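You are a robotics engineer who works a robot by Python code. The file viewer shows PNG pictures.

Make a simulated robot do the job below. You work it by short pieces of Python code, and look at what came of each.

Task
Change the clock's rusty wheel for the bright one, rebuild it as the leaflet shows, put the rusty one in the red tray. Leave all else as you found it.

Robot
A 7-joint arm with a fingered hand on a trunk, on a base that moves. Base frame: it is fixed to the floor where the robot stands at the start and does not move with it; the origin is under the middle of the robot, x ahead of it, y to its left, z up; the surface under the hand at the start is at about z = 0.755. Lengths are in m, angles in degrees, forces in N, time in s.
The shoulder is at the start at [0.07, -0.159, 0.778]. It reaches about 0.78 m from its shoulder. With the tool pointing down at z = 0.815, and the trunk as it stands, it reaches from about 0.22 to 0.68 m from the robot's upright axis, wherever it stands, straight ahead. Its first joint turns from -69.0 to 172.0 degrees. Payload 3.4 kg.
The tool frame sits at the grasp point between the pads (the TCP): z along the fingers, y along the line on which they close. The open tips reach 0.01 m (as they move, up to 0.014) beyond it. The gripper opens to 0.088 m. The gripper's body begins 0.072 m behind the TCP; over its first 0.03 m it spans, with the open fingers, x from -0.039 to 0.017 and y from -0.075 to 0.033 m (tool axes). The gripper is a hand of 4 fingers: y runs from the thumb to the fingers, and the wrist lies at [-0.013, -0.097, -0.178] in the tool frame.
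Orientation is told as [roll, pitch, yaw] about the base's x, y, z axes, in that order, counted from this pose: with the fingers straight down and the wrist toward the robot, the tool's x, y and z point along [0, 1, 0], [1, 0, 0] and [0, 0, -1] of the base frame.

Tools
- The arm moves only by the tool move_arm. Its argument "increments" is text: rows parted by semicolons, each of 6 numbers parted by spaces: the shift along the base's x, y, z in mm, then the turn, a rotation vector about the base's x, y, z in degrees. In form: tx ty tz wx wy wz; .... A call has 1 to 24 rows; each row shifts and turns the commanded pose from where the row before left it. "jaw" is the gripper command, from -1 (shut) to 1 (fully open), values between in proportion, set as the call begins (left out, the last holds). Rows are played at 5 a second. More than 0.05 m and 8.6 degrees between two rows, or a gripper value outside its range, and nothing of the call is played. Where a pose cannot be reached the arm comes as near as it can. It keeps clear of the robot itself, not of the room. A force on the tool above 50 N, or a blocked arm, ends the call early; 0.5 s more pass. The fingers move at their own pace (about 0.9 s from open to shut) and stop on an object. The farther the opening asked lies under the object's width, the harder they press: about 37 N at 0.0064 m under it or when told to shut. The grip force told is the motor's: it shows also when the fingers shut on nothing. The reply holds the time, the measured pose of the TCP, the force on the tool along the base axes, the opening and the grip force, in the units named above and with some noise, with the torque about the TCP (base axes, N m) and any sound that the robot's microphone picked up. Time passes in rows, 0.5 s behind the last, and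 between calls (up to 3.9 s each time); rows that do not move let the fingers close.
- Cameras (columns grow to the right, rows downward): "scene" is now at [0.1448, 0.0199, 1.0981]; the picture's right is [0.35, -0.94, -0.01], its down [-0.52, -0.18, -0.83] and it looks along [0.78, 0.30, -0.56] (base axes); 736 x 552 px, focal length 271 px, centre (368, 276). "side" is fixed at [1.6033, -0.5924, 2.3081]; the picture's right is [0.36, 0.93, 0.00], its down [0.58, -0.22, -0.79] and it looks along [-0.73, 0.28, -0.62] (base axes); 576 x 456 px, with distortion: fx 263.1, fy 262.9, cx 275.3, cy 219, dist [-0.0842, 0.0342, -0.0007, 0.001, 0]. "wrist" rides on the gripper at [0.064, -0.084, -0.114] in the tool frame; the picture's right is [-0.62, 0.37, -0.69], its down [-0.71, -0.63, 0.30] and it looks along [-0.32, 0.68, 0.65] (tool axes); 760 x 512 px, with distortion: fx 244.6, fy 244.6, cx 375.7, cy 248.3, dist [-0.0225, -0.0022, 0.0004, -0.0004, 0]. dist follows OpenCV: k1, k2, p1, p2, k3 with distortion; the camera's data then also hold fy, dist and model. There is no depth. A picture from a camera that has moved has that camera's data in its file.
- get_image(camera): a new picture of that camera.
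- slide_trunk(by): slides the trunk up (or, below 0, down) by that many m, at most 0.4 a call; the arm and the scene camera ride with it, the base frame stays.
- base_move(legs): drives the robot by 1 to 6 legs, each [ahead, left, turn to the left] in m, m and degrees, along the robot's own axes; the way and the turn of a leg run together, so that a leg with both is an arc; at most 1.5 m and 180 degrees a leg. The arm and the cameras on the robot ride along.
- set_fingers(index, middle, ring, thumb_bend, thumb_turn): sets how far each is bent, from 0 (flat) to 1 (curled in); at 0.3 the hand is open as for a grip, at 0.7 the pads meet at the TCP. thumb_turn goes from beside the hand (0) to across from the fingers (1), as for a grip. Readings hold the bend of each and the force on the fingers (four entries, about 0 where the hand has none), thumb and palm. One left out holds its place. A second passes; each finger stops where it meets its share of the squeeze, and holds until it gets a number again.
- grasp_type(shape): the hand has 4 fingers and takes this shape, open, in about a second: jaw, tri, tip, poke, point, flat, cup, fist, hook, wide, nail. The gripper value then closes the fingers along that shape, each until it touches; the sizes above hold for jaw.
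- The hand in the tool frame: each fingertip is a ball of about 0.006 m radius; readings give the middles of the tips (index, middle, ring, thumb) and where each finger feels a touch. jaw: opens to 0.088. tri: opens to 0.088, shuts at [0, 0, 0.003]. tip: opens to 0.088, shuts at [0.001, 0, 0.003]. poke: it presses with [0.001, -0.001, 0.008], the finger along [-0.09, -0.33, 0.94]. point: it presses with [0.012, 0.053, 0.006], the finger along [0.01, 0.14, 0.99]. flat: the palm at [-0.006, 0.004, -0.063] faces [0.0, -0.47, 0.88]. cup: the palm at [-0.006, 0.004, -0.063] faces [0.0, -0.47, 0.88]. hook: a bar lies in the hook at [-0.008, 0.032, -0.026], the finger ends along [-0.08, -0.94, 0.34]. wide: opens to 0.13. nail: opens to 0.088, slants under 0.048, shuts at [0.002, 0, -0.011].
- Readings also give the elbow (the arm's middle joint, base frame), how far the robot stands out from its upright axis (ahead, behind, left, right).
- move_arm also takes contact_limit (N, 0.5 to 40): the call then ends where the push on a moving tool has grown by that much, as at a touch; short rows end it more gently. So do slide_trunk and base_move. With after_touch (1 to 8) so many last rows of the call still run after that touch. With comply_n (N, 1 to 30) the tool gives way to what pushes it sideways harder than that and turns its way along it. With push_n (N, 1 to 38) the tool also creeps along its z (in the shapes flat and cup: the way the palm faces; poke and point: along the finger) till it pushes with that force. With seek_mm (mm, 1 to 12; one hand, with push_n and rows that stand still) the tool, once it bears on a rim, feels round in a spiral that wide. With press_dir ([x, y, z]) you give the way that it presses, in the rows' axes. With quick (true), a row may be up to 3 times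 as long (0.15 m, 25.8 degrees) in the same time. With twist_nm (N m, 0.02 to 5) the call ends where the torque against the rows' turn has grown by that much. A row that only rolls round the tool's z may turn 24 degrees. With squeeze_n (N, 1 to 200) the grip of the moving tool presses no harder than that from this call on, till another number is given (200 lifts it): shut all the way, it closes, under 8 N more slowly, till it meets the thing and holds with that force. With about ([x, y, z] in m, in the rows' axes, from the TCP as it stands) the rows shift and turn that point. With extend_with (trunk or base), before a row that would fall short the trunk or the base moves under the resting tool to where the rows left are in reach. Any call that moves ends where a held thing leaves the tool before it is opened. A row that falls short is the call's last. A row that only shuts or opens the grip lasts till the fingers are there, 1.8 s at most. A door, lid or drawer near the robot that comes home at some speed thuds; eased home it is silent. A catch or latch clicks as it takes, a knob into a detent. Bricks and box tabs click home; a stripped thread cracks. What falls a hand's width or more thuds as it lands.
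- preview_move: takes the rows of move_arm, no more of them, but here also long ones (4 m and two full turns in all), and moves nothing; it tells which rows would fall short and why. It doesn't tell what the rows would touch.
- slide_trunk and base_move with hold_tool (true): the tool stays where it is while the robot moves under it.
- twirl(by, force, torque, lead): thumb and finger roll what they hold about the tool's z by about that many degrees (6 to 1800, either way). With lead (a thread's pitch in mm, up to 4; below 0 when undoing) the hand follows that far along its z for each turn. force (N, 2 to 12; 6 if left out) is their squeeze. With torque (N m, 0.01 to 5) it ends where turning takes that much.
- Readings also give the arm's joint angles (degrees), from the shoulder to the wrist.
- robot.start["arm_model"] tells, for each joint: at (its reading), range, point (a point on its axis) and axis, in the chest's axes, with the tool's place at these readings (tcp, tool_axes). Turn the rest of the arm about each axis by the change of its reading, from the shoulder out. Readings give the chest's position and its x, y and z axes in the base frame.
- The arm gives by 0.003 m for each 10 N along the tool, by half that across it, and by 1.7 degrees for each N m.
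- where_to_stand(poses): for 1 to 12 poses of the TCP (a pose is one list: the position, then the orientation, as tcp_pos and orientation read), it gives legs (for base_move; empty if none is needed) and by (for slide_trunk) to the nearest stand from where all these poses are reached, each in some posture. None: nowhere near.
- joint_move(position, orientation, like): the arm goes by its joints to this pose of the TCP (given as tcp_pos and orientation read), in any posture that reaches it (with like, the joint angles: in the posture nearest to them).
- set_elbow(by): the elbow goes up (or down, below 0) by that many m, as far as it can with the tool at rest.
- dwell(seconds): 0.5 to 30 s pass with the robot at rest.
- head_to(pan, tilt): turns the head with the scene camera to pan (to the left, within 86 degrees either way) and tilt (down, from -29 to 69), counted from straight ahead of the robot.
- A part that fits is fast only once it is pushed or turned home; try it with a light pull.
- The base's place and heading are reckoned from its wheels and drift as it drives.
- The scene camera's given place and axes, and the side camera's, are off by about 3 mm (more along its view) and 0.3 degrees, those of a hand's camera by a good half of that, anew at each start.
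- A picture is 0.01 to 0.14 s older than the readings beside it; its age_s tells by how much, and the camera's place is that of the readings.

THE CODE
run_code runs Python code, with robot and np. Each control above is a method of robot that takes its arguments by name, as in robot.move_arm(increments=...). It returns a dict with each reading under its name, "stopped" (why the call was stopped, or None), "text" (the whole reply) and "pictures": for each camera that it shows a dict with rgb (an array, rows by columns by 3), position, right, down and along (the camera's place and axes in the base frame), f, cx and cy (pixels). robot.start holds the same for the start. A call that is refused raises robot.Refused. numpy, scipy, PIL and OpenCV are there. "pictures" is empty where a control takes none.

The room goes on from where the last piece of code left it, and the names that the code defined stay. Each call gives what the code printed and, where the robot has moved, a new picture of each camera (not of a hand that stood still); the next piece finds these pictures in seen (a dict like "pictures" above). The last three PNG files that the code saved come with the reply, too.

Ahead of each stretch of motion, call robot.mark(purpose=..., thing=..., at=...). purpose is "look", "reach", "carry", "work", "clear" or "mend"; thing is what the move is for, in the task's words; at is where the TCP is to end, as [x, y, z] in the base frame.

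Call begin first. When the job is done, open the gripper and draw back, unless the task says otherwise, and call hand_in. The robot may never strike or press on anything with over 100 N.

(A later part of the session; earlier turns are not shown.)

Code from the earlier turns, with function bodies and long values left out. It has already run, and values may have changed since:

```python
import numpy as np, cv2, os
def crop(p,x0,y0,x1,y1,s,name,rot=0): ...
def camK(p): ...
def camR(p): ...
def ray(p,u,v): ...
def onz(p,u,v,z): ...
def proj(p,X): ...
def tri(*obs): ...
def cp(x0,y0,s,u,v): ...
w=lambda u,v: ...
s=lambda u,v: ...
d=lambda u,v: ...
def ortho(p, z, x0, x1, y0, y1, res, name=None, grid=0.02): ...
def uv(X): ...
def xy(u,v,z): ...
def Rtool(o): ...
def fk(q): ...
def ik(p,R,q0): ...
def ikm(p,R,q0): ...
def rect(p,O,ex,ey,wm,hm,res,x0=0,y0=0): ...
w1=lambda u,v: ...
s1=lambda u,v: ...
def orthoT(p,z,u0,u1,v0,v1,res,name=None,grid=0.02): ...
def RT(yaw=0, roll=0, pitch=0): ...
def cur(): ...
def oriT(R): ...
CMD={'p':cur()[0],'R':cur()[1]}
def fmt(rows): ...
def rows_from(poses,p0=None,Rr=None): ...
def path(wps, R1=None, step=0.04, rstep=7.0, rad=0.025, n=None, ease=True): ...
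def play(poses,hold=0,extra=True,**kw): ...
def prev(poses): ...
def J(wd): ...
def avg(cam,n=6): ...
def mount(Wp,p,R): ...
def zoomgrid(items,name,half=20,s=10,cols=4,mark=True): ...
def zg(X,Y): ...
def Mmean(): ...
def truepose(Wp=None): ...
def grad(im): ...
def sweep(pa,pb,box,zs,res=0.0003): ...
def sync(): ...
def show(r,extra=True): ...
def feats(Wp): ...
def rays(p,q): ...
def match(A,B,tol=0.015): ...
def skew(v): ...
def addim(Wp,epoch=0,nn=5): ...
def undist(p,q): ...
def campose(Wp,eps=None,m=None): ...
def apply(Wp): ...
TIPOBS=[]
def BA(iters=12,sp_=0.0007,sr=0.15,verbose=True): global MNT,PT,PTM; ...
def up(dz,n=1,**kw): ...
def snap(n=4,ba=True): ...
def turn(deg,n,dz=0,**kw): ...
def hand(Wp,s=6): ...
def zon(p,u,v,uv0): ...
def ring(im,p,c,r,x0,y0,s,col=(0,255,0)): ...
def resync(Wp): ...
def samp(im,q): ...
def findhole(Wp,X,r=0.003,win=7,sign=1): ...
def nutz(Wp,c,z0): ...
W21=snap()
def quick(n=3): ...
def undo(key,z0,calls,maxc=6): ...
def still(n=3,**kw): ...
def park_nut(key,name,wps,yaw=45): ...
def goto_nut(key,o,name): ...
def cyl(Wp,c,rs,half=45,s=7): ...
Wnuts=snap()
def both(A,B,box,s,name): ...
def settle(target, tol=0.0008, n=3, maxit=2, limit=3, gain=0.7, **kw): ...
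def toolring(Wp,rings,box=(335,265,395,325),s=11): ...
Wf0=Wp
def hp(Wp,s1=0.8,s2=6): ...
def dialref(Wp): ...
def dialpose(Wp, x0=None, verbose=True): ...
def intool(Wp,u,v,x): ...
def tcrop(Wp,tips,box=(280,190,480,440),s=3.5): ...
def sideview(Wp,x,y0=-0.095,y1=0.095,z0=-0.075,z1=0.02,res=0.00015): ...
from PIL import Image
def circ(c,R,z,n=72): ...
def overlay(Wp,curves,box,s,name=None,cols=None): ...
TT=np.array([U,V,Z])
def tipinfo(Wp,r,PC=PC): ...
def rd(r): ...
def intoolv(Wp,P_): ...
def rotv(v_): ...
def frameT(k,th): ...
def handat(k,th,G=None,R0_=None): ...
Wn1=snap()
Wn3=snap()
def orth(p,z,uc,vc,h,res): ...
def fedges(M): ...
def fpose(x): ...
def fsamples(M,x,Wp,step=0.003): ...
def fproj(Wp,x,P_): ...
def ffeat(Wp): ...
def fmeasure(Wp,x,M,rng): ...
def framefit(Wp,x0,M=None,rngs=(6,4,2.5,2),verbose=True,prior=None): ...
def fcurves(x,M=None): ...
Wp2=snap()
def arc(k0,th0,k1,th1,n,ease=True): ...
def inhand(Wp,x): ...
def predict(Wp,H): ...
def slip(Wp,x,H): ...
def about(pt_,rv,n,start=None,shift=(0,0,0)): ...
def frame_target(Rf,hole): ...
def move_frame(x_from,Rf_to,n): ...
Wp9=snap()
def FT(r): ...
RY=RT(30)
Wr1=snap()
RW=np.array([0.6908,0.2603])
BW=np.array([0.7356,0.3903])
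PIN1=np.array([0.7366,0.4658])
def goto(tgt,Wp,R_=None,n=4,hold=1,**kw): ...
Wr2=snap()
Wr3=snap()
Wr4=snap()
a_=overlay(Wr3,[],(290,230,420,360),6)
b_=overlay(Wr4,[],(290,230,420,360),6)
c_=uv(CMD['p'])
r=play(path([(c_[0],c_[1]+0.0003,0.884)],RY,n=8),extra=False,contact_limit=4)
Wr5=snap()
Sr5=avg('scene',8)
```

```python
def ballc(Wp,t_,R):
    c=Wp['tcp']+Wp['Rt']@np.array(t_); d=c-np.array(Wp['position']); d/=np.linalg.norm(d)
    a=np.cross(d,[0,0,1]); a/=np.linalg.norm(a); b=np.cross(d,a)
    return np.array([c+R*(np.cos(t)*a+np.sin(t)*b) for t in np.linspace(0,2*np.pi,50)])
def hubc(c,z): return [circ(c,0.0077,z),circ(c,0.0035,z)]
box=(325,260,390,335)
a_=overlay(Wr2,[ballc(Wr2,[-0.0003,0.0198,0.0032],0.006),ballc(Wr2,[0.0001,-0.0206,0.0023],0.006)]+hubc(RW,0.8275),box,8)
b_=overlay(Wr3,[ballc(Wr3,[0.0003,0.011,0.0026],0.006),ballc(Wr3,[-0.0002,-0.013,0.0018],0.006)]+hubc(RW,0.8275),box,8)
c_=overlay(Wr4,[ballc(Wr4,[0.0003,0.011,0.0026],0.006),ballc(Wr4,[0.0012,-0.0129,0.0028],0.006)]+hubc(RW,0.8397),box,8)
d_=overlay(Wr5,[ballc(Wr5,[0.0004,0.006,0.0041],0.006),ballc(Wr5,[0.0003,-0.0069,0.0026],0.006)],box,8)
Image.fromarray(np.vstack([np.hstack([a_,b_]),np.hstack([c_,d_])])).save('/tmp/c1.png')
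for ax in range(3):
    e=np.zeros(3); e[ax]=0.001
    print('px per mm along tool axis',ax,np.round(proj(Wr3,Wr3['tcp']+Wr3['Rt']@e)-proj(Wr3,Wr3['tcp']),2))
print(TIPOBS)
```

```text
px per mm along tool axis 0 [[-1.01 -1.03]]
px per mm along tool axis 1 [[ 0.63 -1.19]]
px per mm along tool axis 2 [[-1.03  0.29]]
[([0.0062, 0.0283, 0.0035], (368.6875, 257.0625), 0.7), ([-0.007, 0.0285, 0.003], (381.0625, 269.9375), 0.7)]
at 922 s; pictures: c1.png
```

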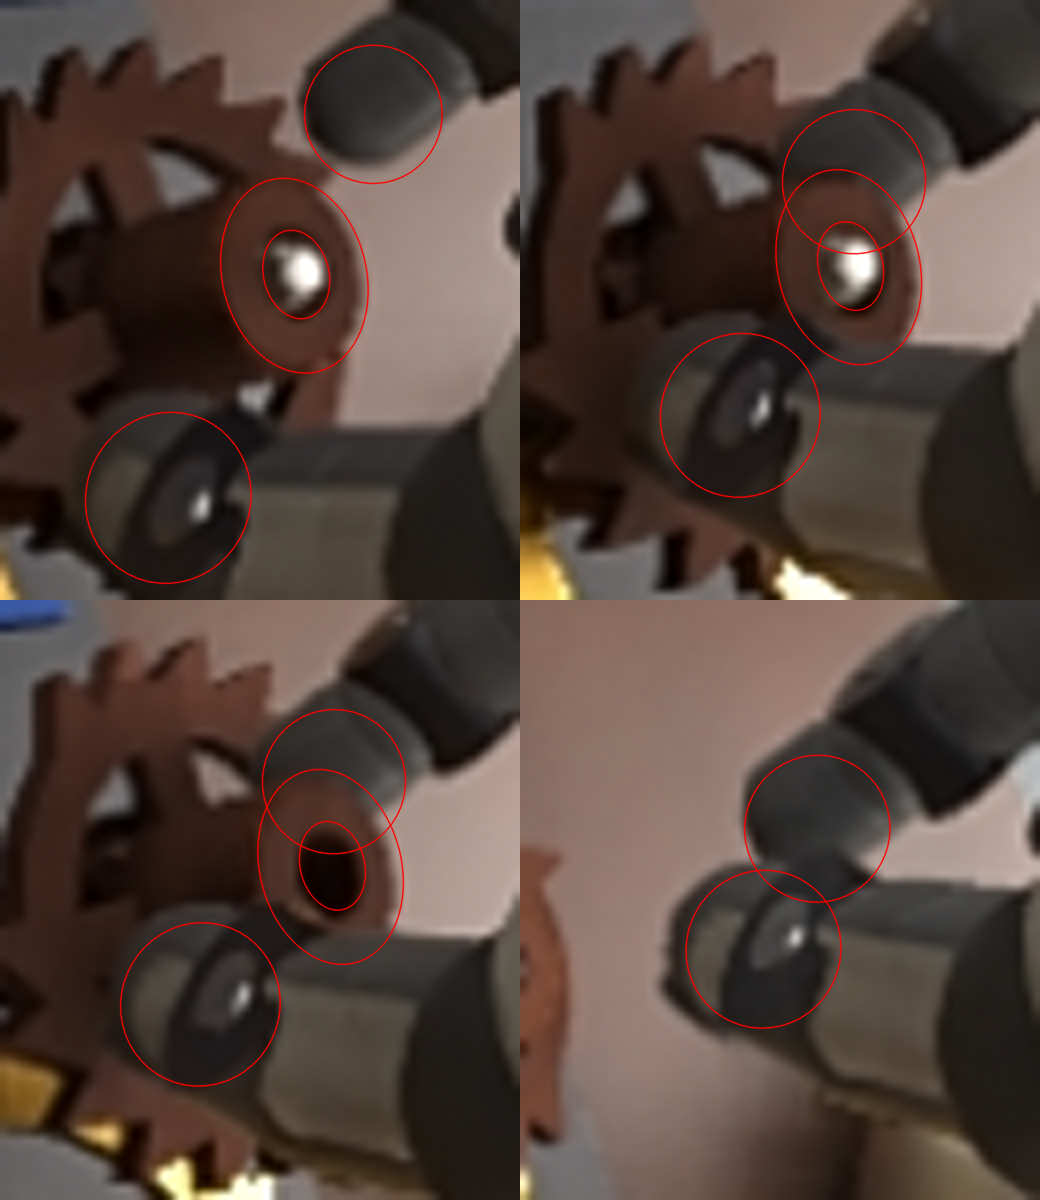

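```python
ims=[]
for Wp_ in (Wr2,Wn1,Wn3,Wnuts,W21,Wp9,Wf0,Wp2):
    q=proj(Wp_,xy(*BW,0.79)).ravel(); x0,y0=int(q[0])-32,int(q[1])-32
    if 0<=x0<696 and 0<=y0<448:
        ims.append(overlay(Wp_,[],(x0,y0,x0+64,y0+64),6)); print(np.round(uv(np.array(Wp_['position'])),3))
while len(ims)<8: ims.append(np.zeros_like(ims[0]))
Image.fromarray(np.vstack([np.hstack(ims[:4]),np.hstack(ims[4:8])])).save('/tmp/c1.png')
crop(Wr2,525,125,600,225,12,'/tmp/c2.png')
crop(Wr5,240,245,350,400,7,'/tmp/c3.png')
```

```text
[0.585 0.275 0.943]
[0.448 0.349 0.95 ]
[0.448 0.35  0.944]
[0.523 0.497 0.894]
[0.539 0.428 0.893]
[0.418 0.198 0.985]
[0.536 0.251 0.968]
[0.503 0.35  0.965]
at 922 s; pictures: c1.png, c2.png, c3.png
```

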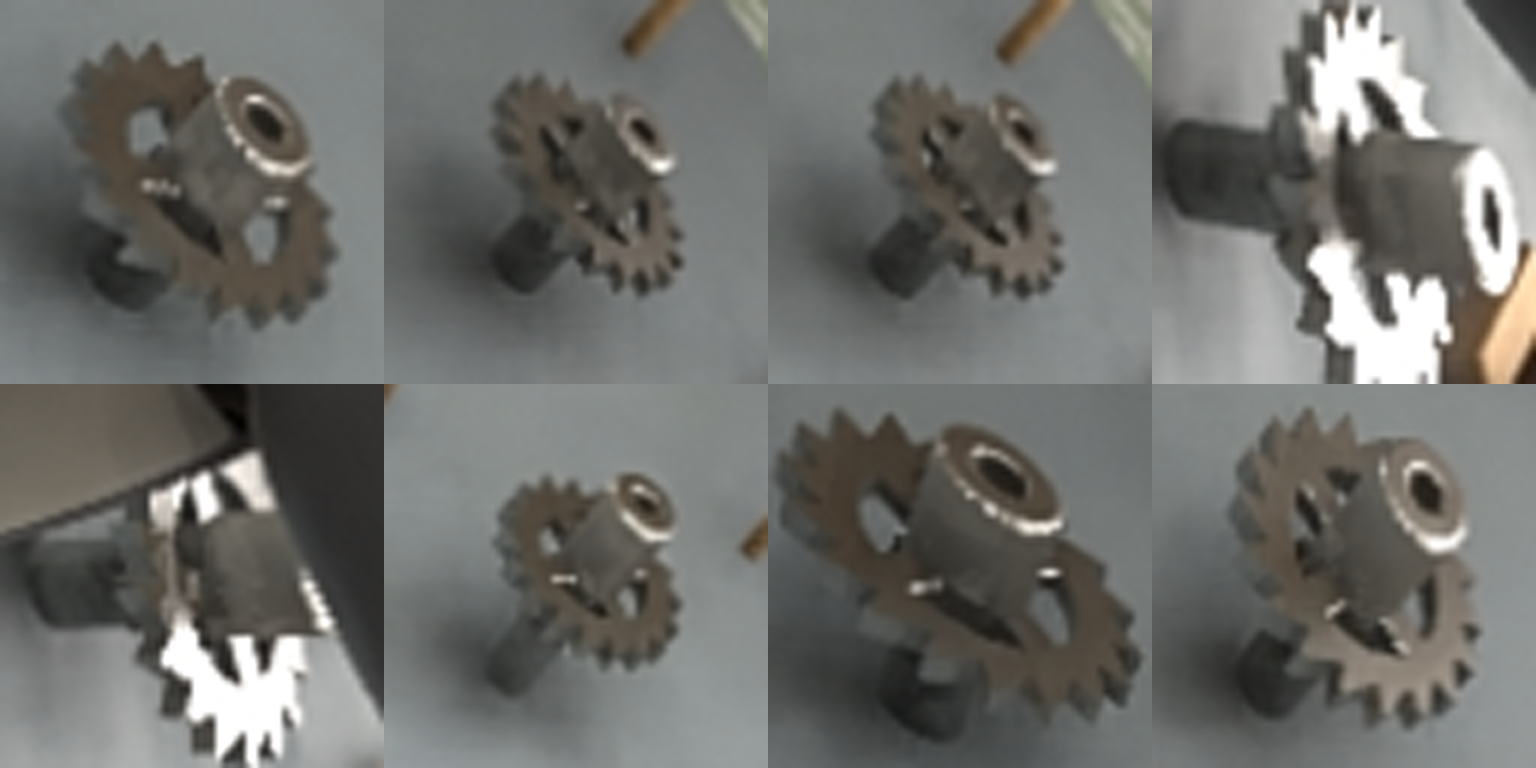

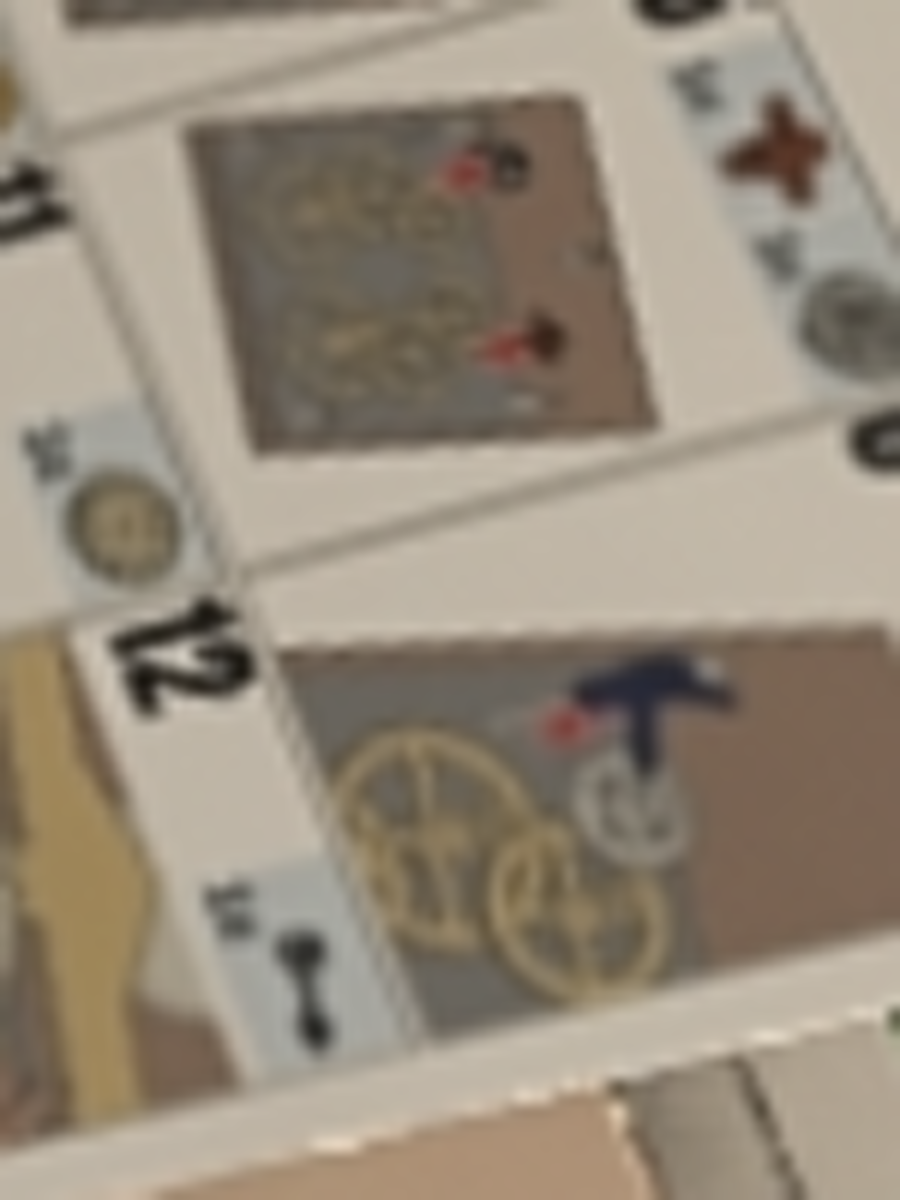

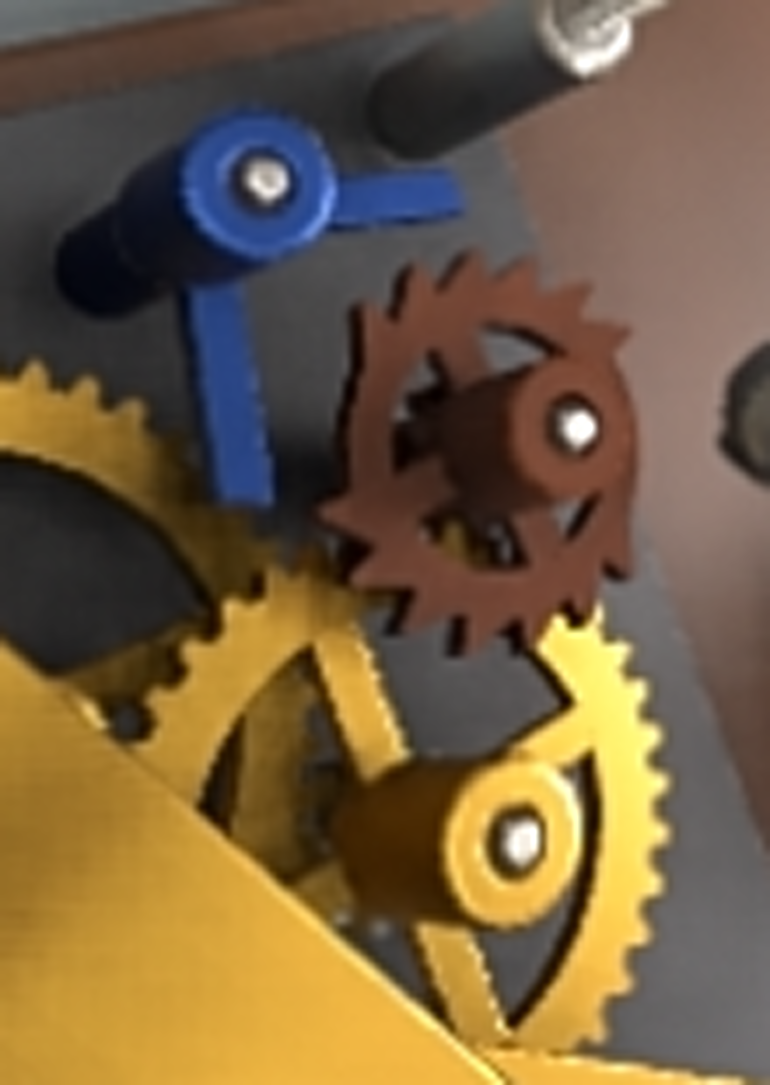

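```python
TOFF=np.array([0.0011,0.0007,0])
robot.mark(purpose='mend',thing='rusty wheel',at=list(xy(*RW,0.825)))
r=robot.grasp_type(shape='tri')
def tcp_for(obj,R_,intool=(0,0,0)):
    """true-TCP estimate (table coords) that puts table point obj at the given tool coordinates"""
    return np.array(obj,float)-TT@R_@(np.array(intool)+TOFF)
r=still(1,jaw=J(0.028),extra=False,squeeze_n=7); print(r['fingertips'])
xm=(r['fingertips'][0][0]+r['fingertips'][1][0])/2; print(xm)
tg=tcp_for((RW[0],RW[1],0.8252),RY,(0,-0.0008,0))
r=play(path([(tg[0],tg[1],0.833)],RY,n=6),hold=1,extra=False,contact_limit=3); FT(r); print(r['fingertips'])
Wr6=snap(); print('hub in tool',np.round((intoolv(Wr6,(RW[0],RW[1],0.822))-TOFF)*1000,2))
def ballsT(Wp,r,idx=(0,1,3)): return [ballc(Wp,np.array(r['fingertips'][i])+TOFF,0.0055) for i in idx]
overlay(Wr6,ballsT(Wr6,r)+hubc(RW,0.8275),(310,240,410,345),9,'/tmp/c1.png');
```

```text
t 924.4 uvz [0.6897 0.2589 0.8759] ori [-0.02 -0.1  29.83] F [-0.5  -0.39  0.3 ] T [-0.019 -0.007 -0.01 ] w 0.0278 gf 0.0 stop None
   > mean force: [0.05, -0.1, 0.05]
[[0.0069, 0.0191, 0.0044], [-0.0067, 0.0202, 0.0029], [-0.0209, -0.0059, -0.0469], [0.0005, -0.0209, 0.0029]]
9.999999999999983e-05
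t 926.7 uvz [0.692  0.2606 0.8328] ori [-0.06 -0.23 29.86] F [-0.19 -0.07 -1.5 ] T [-0.009 -0.003  0.06 ] w 0.0279 gf 0.0 stop None
   F uvz [-0.19 -0.07 -1.5 ] T uvz [-0.009 -0.003  0.06 ] w 0.0279 ff [0.0, 0.1, 0.1, 0.0, 0.1, 0.1] tips [[0.0068, 0.02, 0.0028], [0.0005, -0.0209, 0.0029]] touch None None
[[0.0068, 0.02, 0.0028], [-0.0067, 0.0202, 0.0029], [-0.0209, -0.0059, -0.0469], [0.0005, -0.0209, 0.0029]]
snap 117 tcp [0.6915 0.2606 0.8326] ori [-0.02 -0.18 29.88] -cmd [ 0.1  1.2 -0.4] eps [-0.5  0.  -0.2] mnt [ 1.5 -0.9 -1.8]
hub in tool [-0.96 -1.48 10.61]
at 927 s; pictures: scene, wrist, side, c1.png
```

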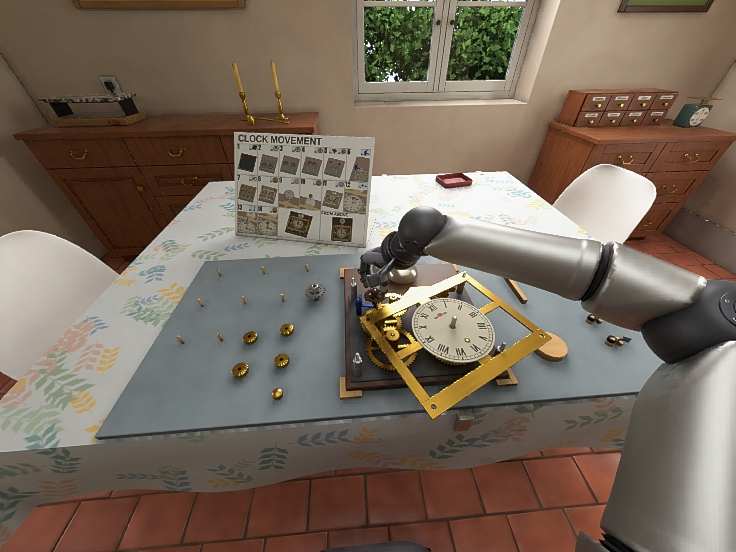

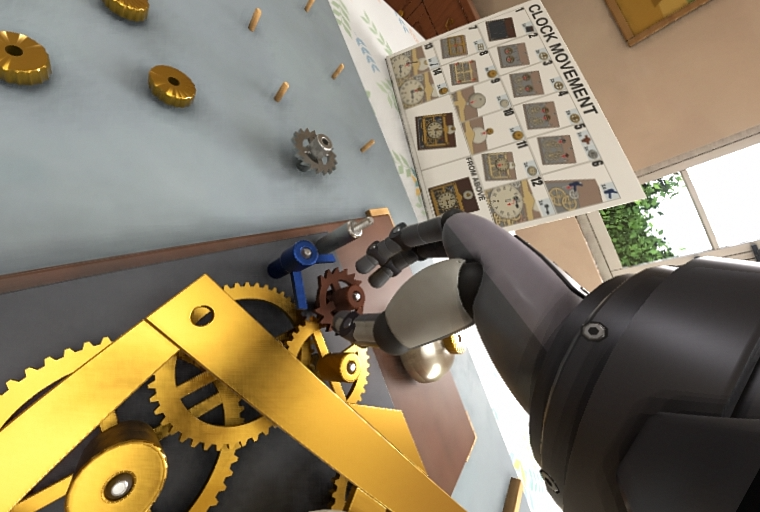

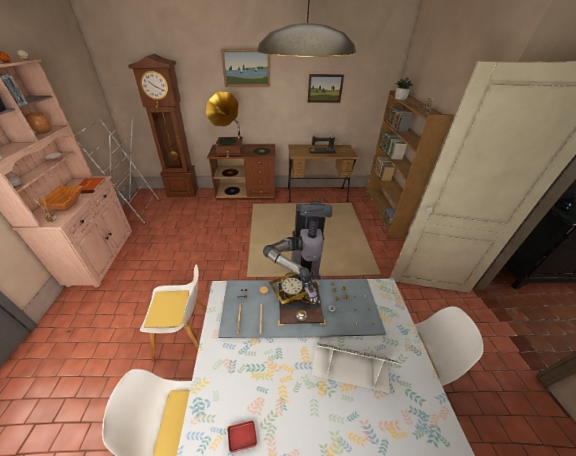

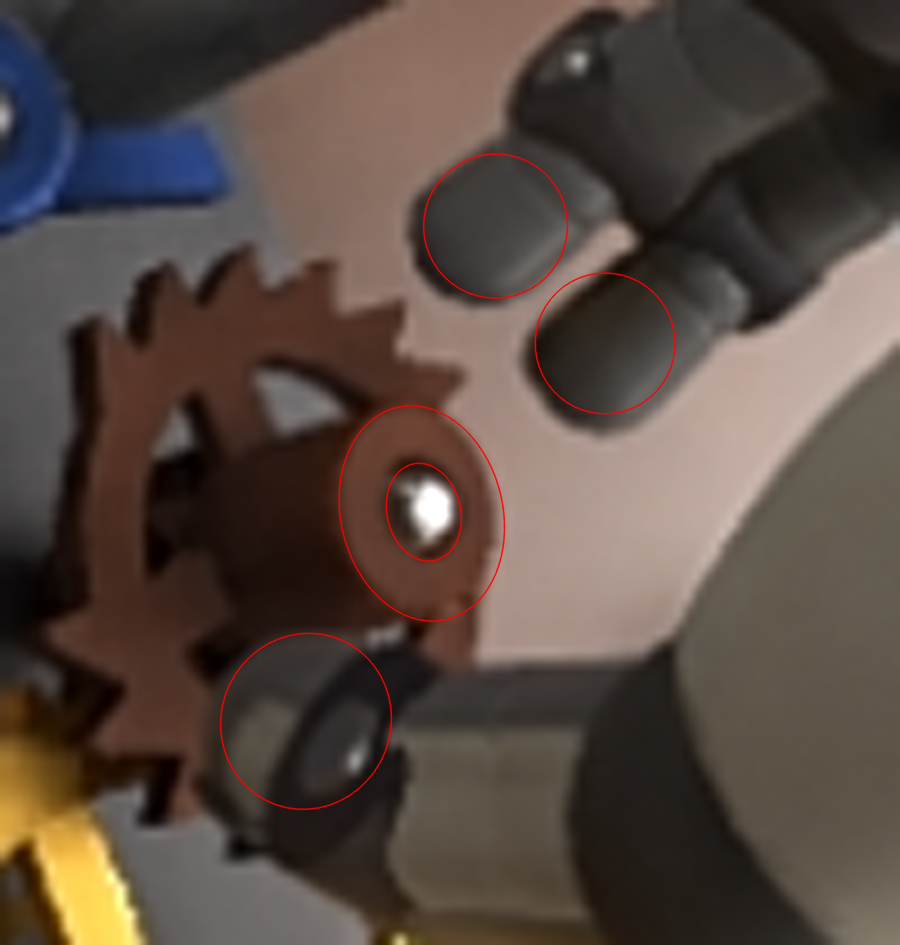

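```python
tg=tcp_for((RW[0],RW[1],0.8250),RY,(0.0001,0.0005,0))
r=goto(tg,Wr6,n=3,hold=1,contact_limit=3)
Wr7=snap(); print('hub in tool',np.round((intoolv(Wr7,(RW[0],RW[1],0.822))-TOFF)*1000,2))
r=still(3,jaw=-1.0,squeeze_n=8,extra=False); FT(r); print(r['fingertips'])
robot.mark(purpose='carry',thing='rusty wheel',at=list(xy(*PIN1,0.806)))
c_=uv(CMD['p'])
r=play(path([(c_[0],c_[1],c_[2]+0.026)],RY,n=5),hold=2,extra=False,contact_limit=4); FT(r); print(r['fingertips'])
Wr8=snap()
overlay(Wr8,ballsT(Wr8,r)+hubc(RW,0.8275+uv(Wr8['tcp'])[2]-uv(Wr7['tcp'])[2]),(300,240,410,355),8,'/tmp/c1.png');
```

```text
t 927.8 uvz [0.6903 0.2589 0.8243] ori [-0.07 -0.1  29.83] F [-0.33  0.62 -0.5 ] T [-0.019 -0.007 -0.01 ] w 0.0279 gf 0.0 stop None
snap 118 tcp [0.6904 0.2598 0.8248] ori [-0.03 -0.17 29.86] -cmd [ 0.1  2.3 -0.6] eps [0.1 0.9 0.5] mnt [ 1.5 -0.8 -1.8]
hub in tool [-0.86 -0.06  2.79]
t 929.3 uvz [0.69   0.2588 0.824 ] ori [-0.07 -0.06 29.85] F [-0.99 -0.78  0.2 ] T [ 0.044 -0.005  0.02 ] w 0.0095 gf 8.2 stop None
   > mean force: [0.0, -0.13, 0.32]
   > touch: [[0.0046, 0.0048, 0.0027], [-0.005, 0.0055, 0.0031], -, [-0.0004, -0.0095, 0.0026]]
   F uvz [ 0.04 -0.12  0.32] T uvz [ 0.044 -0.005  0.02 ] w 0.0095 ff [2.9, 3.8, 0.1, 0.0, 8.1, 0.0] tips [[0.0082, 0.0095, 0.0027], [0.0, -0.0115, 0.002]] touch [[0.0046, 0.0048, 0.0027], [-0.005, 0.0055, 0.0031], None, [-0.0004, -0.0095, 0.0026]] None
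[[0.0082, 0.0095, 0.0027], [-0.007, 0.0089, 0.0028], [-0.021, -0.0059, -0.0493], [0.0, -0.0115, 0.002]]
t 931.3 uvz [0.6899 0.2596 0.8518] ori [ 0.05 -0.2  29.86] F [-0.66 -0.24 -0.8 ] T [-0.032 -0.001  0.   ] w 0.0091 gf 8.0 stop None
   > mean force: [-0.1, -0.03, -0.91]
   > touch: [[0.0047, 0.0045, 0.0029], [-0.0058, 0.0059, 0.0029], -, [0.0001, -0.0076, 0.0028]]
   F uvz [-0.08 -0.06 -0.91] T uvz [-0.032 -0.001  0.   ] w 0.0091 ff [3.4, 4.2, 0.0, 0.0, 7.0, 0.0] tips [[0.0062, 0.0091, 0.0022], [0.0, -0.0115, 0.002]] touch [[0.0047, 0.0045, 0.0029], [-0.0058, 0.0059, 0.0029], None, [0.0001, -0.0076, 0.0028]] None
[[0.0062, 0.0091, 0.0022], [-0.007, 0.0089, 0.0028], [-0.0212, -0.0042, -0.055], [0.0, -0.0115, 0.002]]
snap 119 tcp [0.69   0.2592 0.8506] ori [-0.01 -0.16 29.89] -cmd [-0.3  1.7 -0.8] eps [ 0.1 -0.4 -1.2] mnt [ 1.5 -0.8 -1.8]
at 931 s; pictures: scene, wrist, side, c1.png
```

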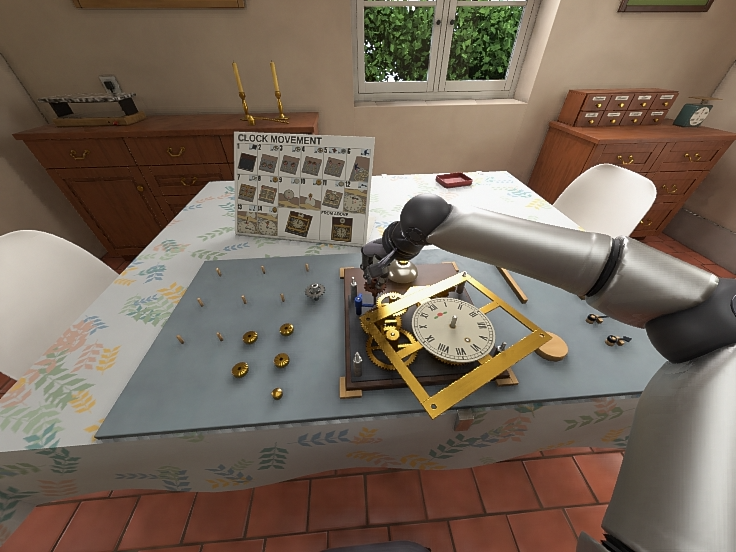

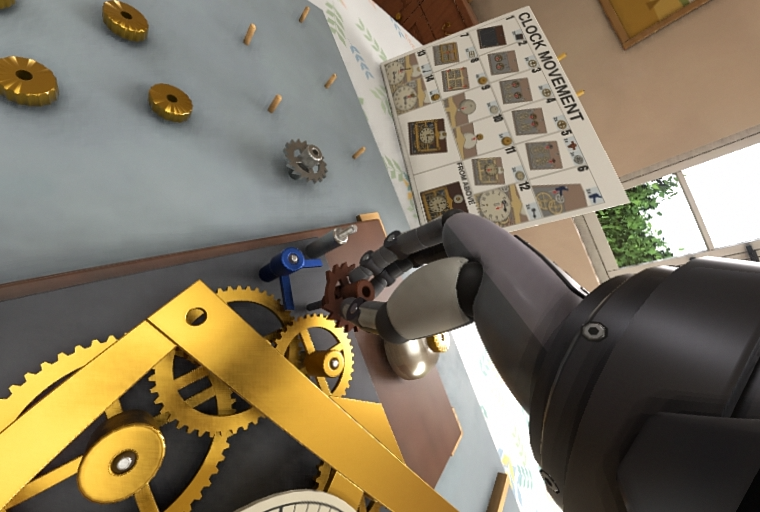

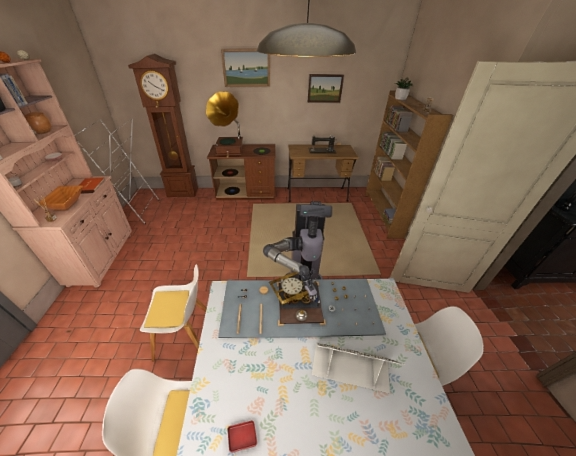

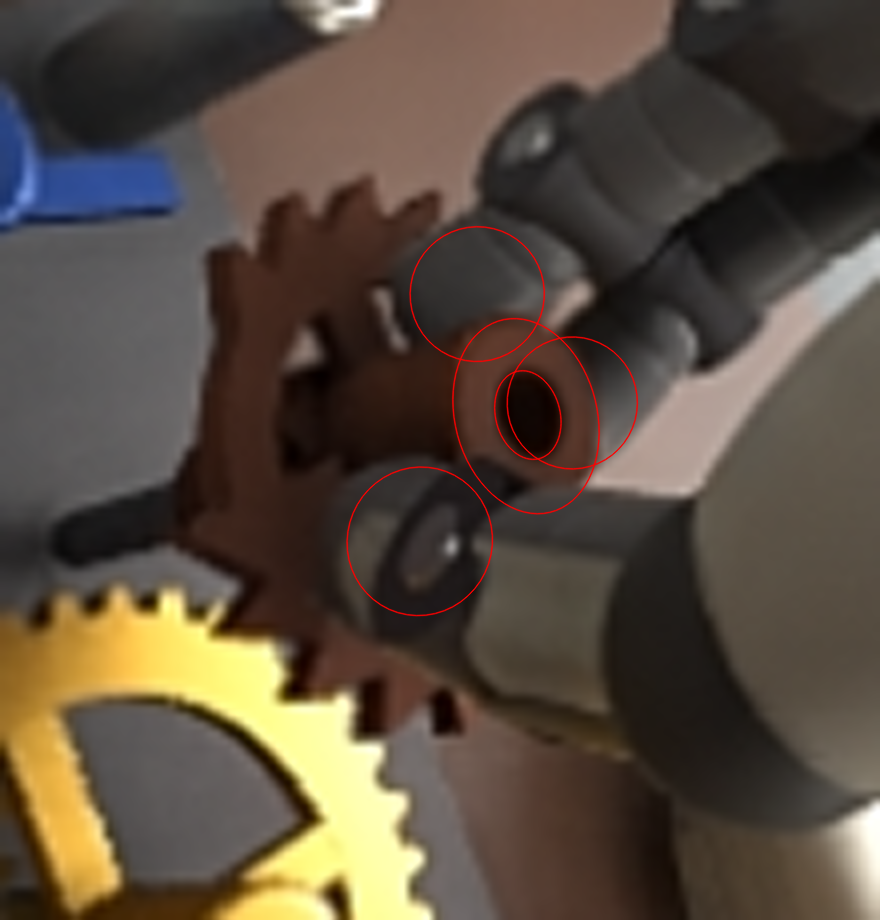

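```python
c_=uv(CMD['p'])
tg=tcp_for((PIN1[0],PIN1[1],0.836),RY,(-0.0003,0.0004,0))
ps1=path([(c_[0],c_[1],0.878)],RY,n=5)
r=play(ps1,extra=False,contact_limit=4); FT(r)
if r['stopped'] is None:
    ps=path([(c_[0]+0.002,c_[1]+0.005,0.899),(0.718,0.37,0.897),(tg[0],tg[1]-0.001,0.866),(tg[0],tg[1]-0.001,0.837)],RY,rad=0.018,step=0.025)
    for p_,R_ in ps: print(np.round(uv(p_),3),end=' ')
    r=play(ps,hold=1,extra=False); FT(r)
    Wr9=snap(); Sr9=avg('scene',10)
    def toolc(Wp,z,R,c=(0,0)): return np.array([Wp['tcp']+Wp['Rt']@(np.array([c[0]+R*np.cos(t),c[1]+R*np.sin(t),z])+TOFF) for t in np.linspace(0,2*np.pi,60)])
    overlay(Wr9,[toolc(Wr9,-0.0027,0.0075),toolc(Wr9,0.0125,0.021),toolc(Wr9,0.0383,0.0055),circ(PIN1,0.003,0.7873),circ(PIN1,0.003,0.767)],(290,250,400,355),9,'/tmp/c1.png')
    q=proj(Sr9,xy(*PIN1,0.81)).ravel().astype(int); crop(Sr9,q[0]-30,q[1]-35,q[0]+30,q[1]+30,14,'/tmp/c2.png')
```

```text
t 933.1 uvz [0.6911 0.2593 0.8777] ori [ 0.04 -0.15 29.96] F [-0.43  0.59 -0.1 ] T [-0.003 -0.022 -0.02 ] w 0.0096 gf 7.9 stop None
   > touch: [[0.0047, 0.0052, 0.0028], [-0.0058, 0.005, 0.0031], -, [-0.0013, -0.0078, 0.0031]]
   F uvz [-0.43  0.59 -0.1 ] T uvz [-0.003 -0.022 -0.02 ] w 0.0096 ff [3.0, 4.0, 0.0, 0.0, 7.3, 0.1] tips [[0.0062, 0.0091, 0.0022], [0.0005, -0.0108, 0.0023]] touch [[0.0047, 0.0052, 0.0028], [-0.0058, 0.005, 0.0031], None, [-0.0013, -0.0078, 0.0031]] None
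[0.691 0.26  0.887] [0.693 0.268 0.897] [0.697 0.284 0.899] [0.702 0.303 0.898] [0.707 0.323 0.898] [0.712 0.346 0.897] [0.717 0.368 0.896] [0.722 0.39  0.89 ] [0.726 0.412 0.883] [0.73  0.432 0.877] [0.733 0.45  0.87 ] [0.736 0.462 0.86 ] [0.736 0.464 0.846] [0.736 0.464 0.837] t 936.9 uvz [0.7362 0.466  0.8349] ori [ 0.   -0.08 29.84] F [-0.79  0.14 -0.9 ] T [ 0.023 -0.034 -0.03 ] w 0.0094 gf 8.0 stop None
   > touch: [[0.005, 0.0051, 0.0031], [-0.0071, 0.0057, 0.003], -, [-0.0022, -0.0078, 0.003]]
   F uvz [-0.79  0.14 -0.9 ] T uvz [ 0.023 -0.034 -0.03 ] w 0.0094 ff [2.3, 4.6, 0.0, 0.0, 6.7, 0.0] tips [[0.0076, 0.0078, 0.0034], [-0.0011, -0.0124, 0.0014]] touch [[0.005, 0.0051, 0.0031], [-0.0071, 0.0057, 0.003], None, [-0.0022, -0.0078, 0.003]] None
snap 120 tcp [0.7356 0.466  0.8355] ori [-0.02 -0.12 29.89] -cmd [-0.4  2.4 -1.5] eps [-0.5 -0.   0.6] mnt [ 1.5 -0.8 -1.8]
at 937 s; pictures: scene, wrist, side, c1.png, c2.png
```

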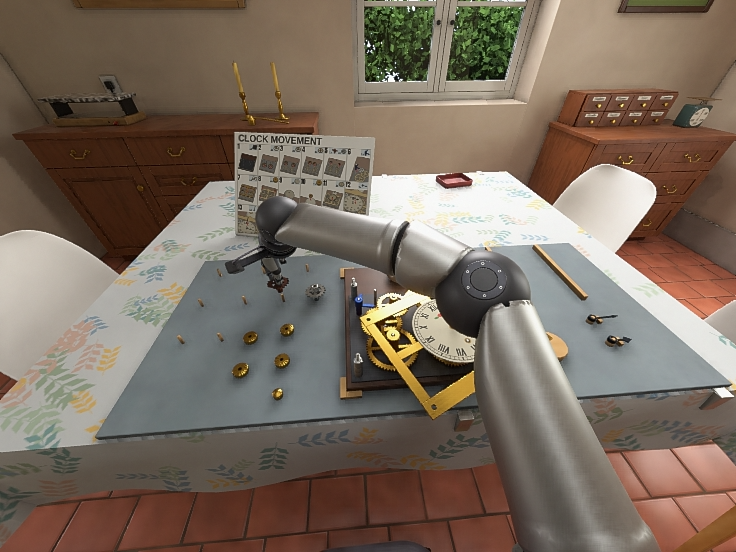

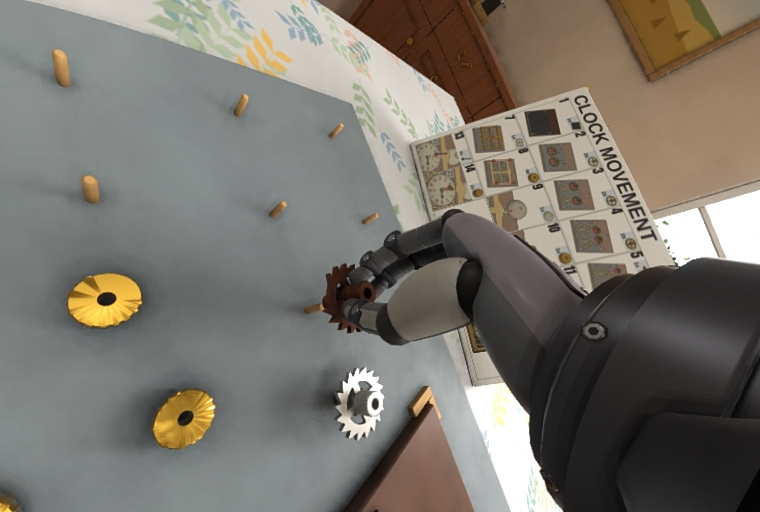

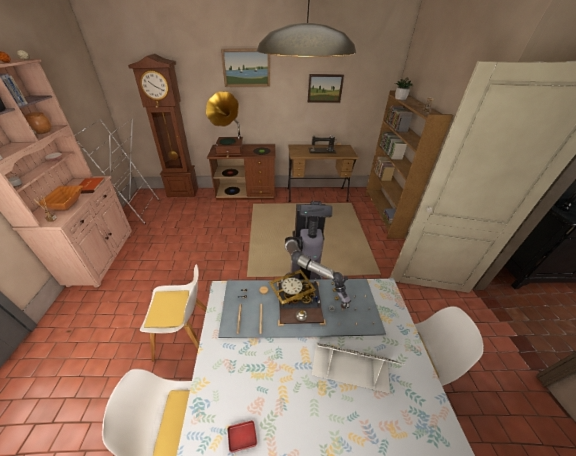

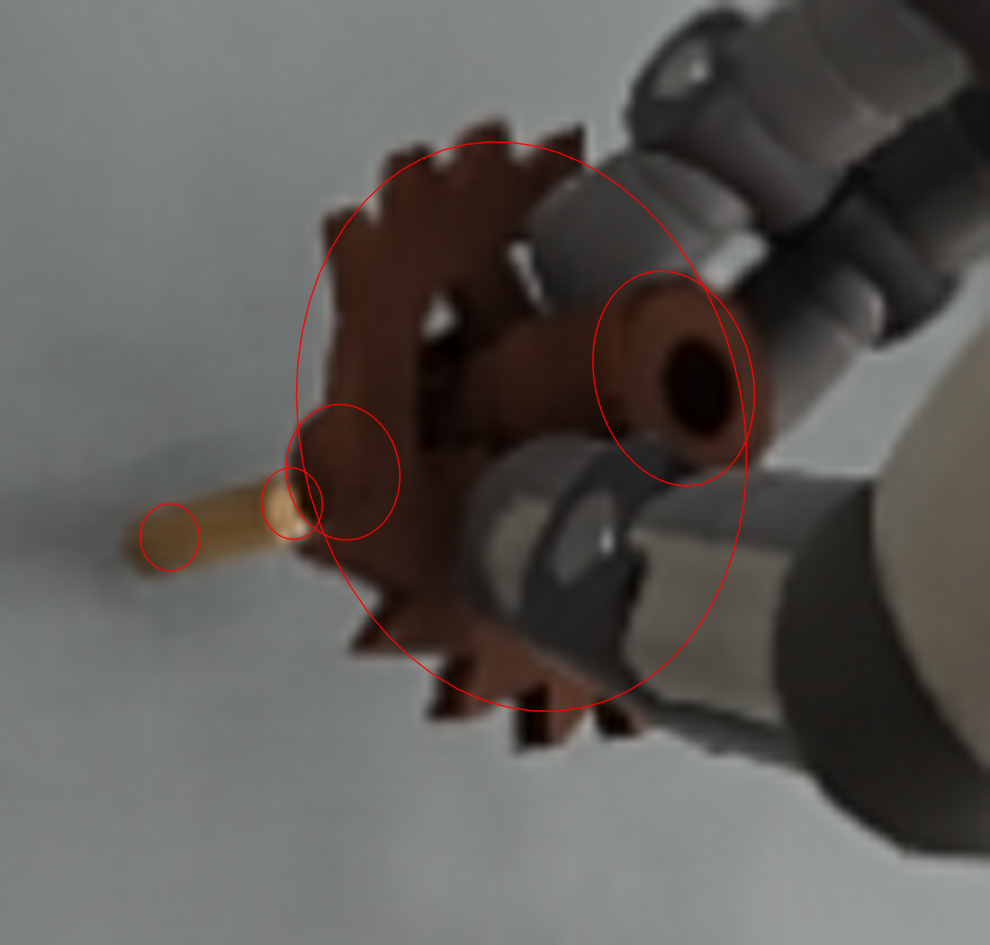

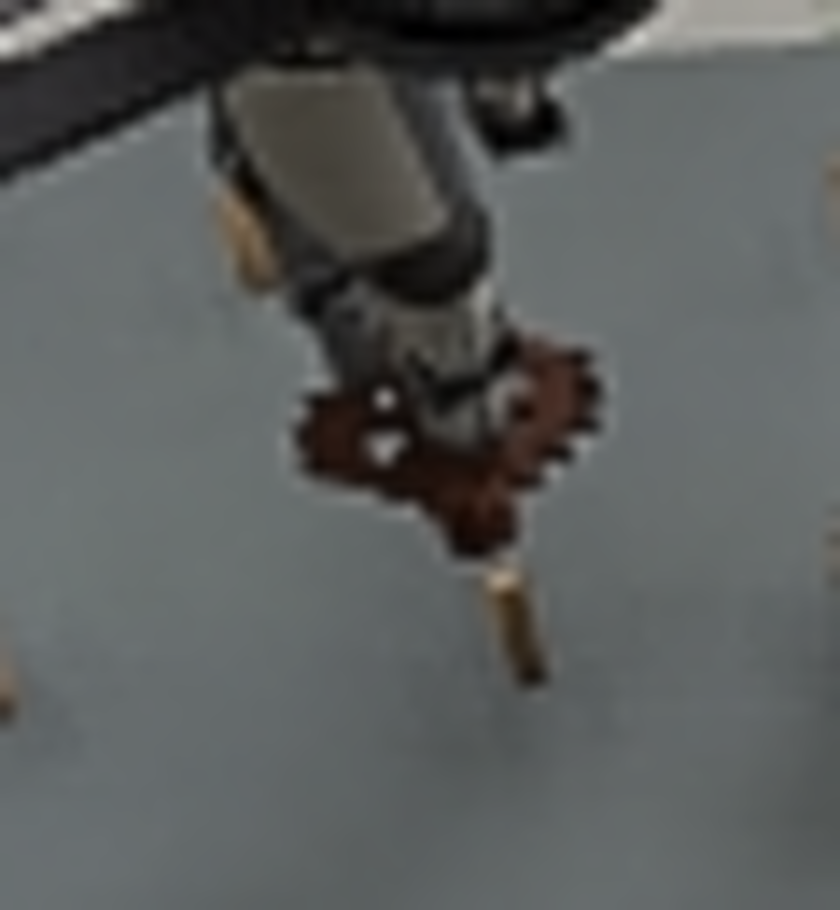

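```python
c_=uv(CMD['p'])
r=play(path([(c_[0]-0.0003,c_[1]-0.001,c_[2]-0.006),(c_[0]-0.0003,c_[1]-0.001,0.8055)],RY,n=9,rad=0.002),hold=1,extra=False,contact_limit=2.5); FT(r)
Wr10=snap()
overlay(Wr10,[circ(PIN1,0.003,0.7873),circ(PIN1,0.003,0.767)],(290,250,400,355),9,'/tmp/c1.png')
Sr10=avg('scene',10); q=proj(Sr10,xy(*PIN1,0.80)).ravel().astype(int); crop(Sr10,q[0]-30,q[1]-35,q[0]+30,q[1]+30,14,'/tmp/c2.png')
```

```text
t 939.2 uvz [0.7354 0.4643 0.8052] ori [-0.04 -0.19 29.85] F [ 0.5   0.08 -1.3 ] T [-0.006 -0.013  0.02 ] w 0.0085 gf 8.5 stop None
   > touch: [[0.0044, 0.0045, 0.0025], [-0.0068, 0.0058, 0.0031], -, [-0.0022, -0.008, 0.0026]]
   F uvz [ 0.5   0.08 -1.3 ] T uvz [-0.006 -0.013  0.02 ] w 0.0085 ff [2.5, 4.7, 0.1, 0.1, 7.1, 0.1] tips [[0.0076, 0.0078, 0.0034], [-0.0006, -0.0104, 0.0015]] touch [[0.0044, 0.0045, 0.0025], [-0.0068, 0.0058, 0.0031], None, [-0.0022, -0.008, 0.0026]] None
snap 121 tcp [0.735  0.4643 0.8055] ori [-0.03 -0.12 29.86] -cmd [-0.7  1.8  0. ] eps [-0.3  0.1  0.4] mnt [ 1.5 -0.8 -1.8]
at 939 s; pictures: scene, wrist, side, c1.png, c2.png
```

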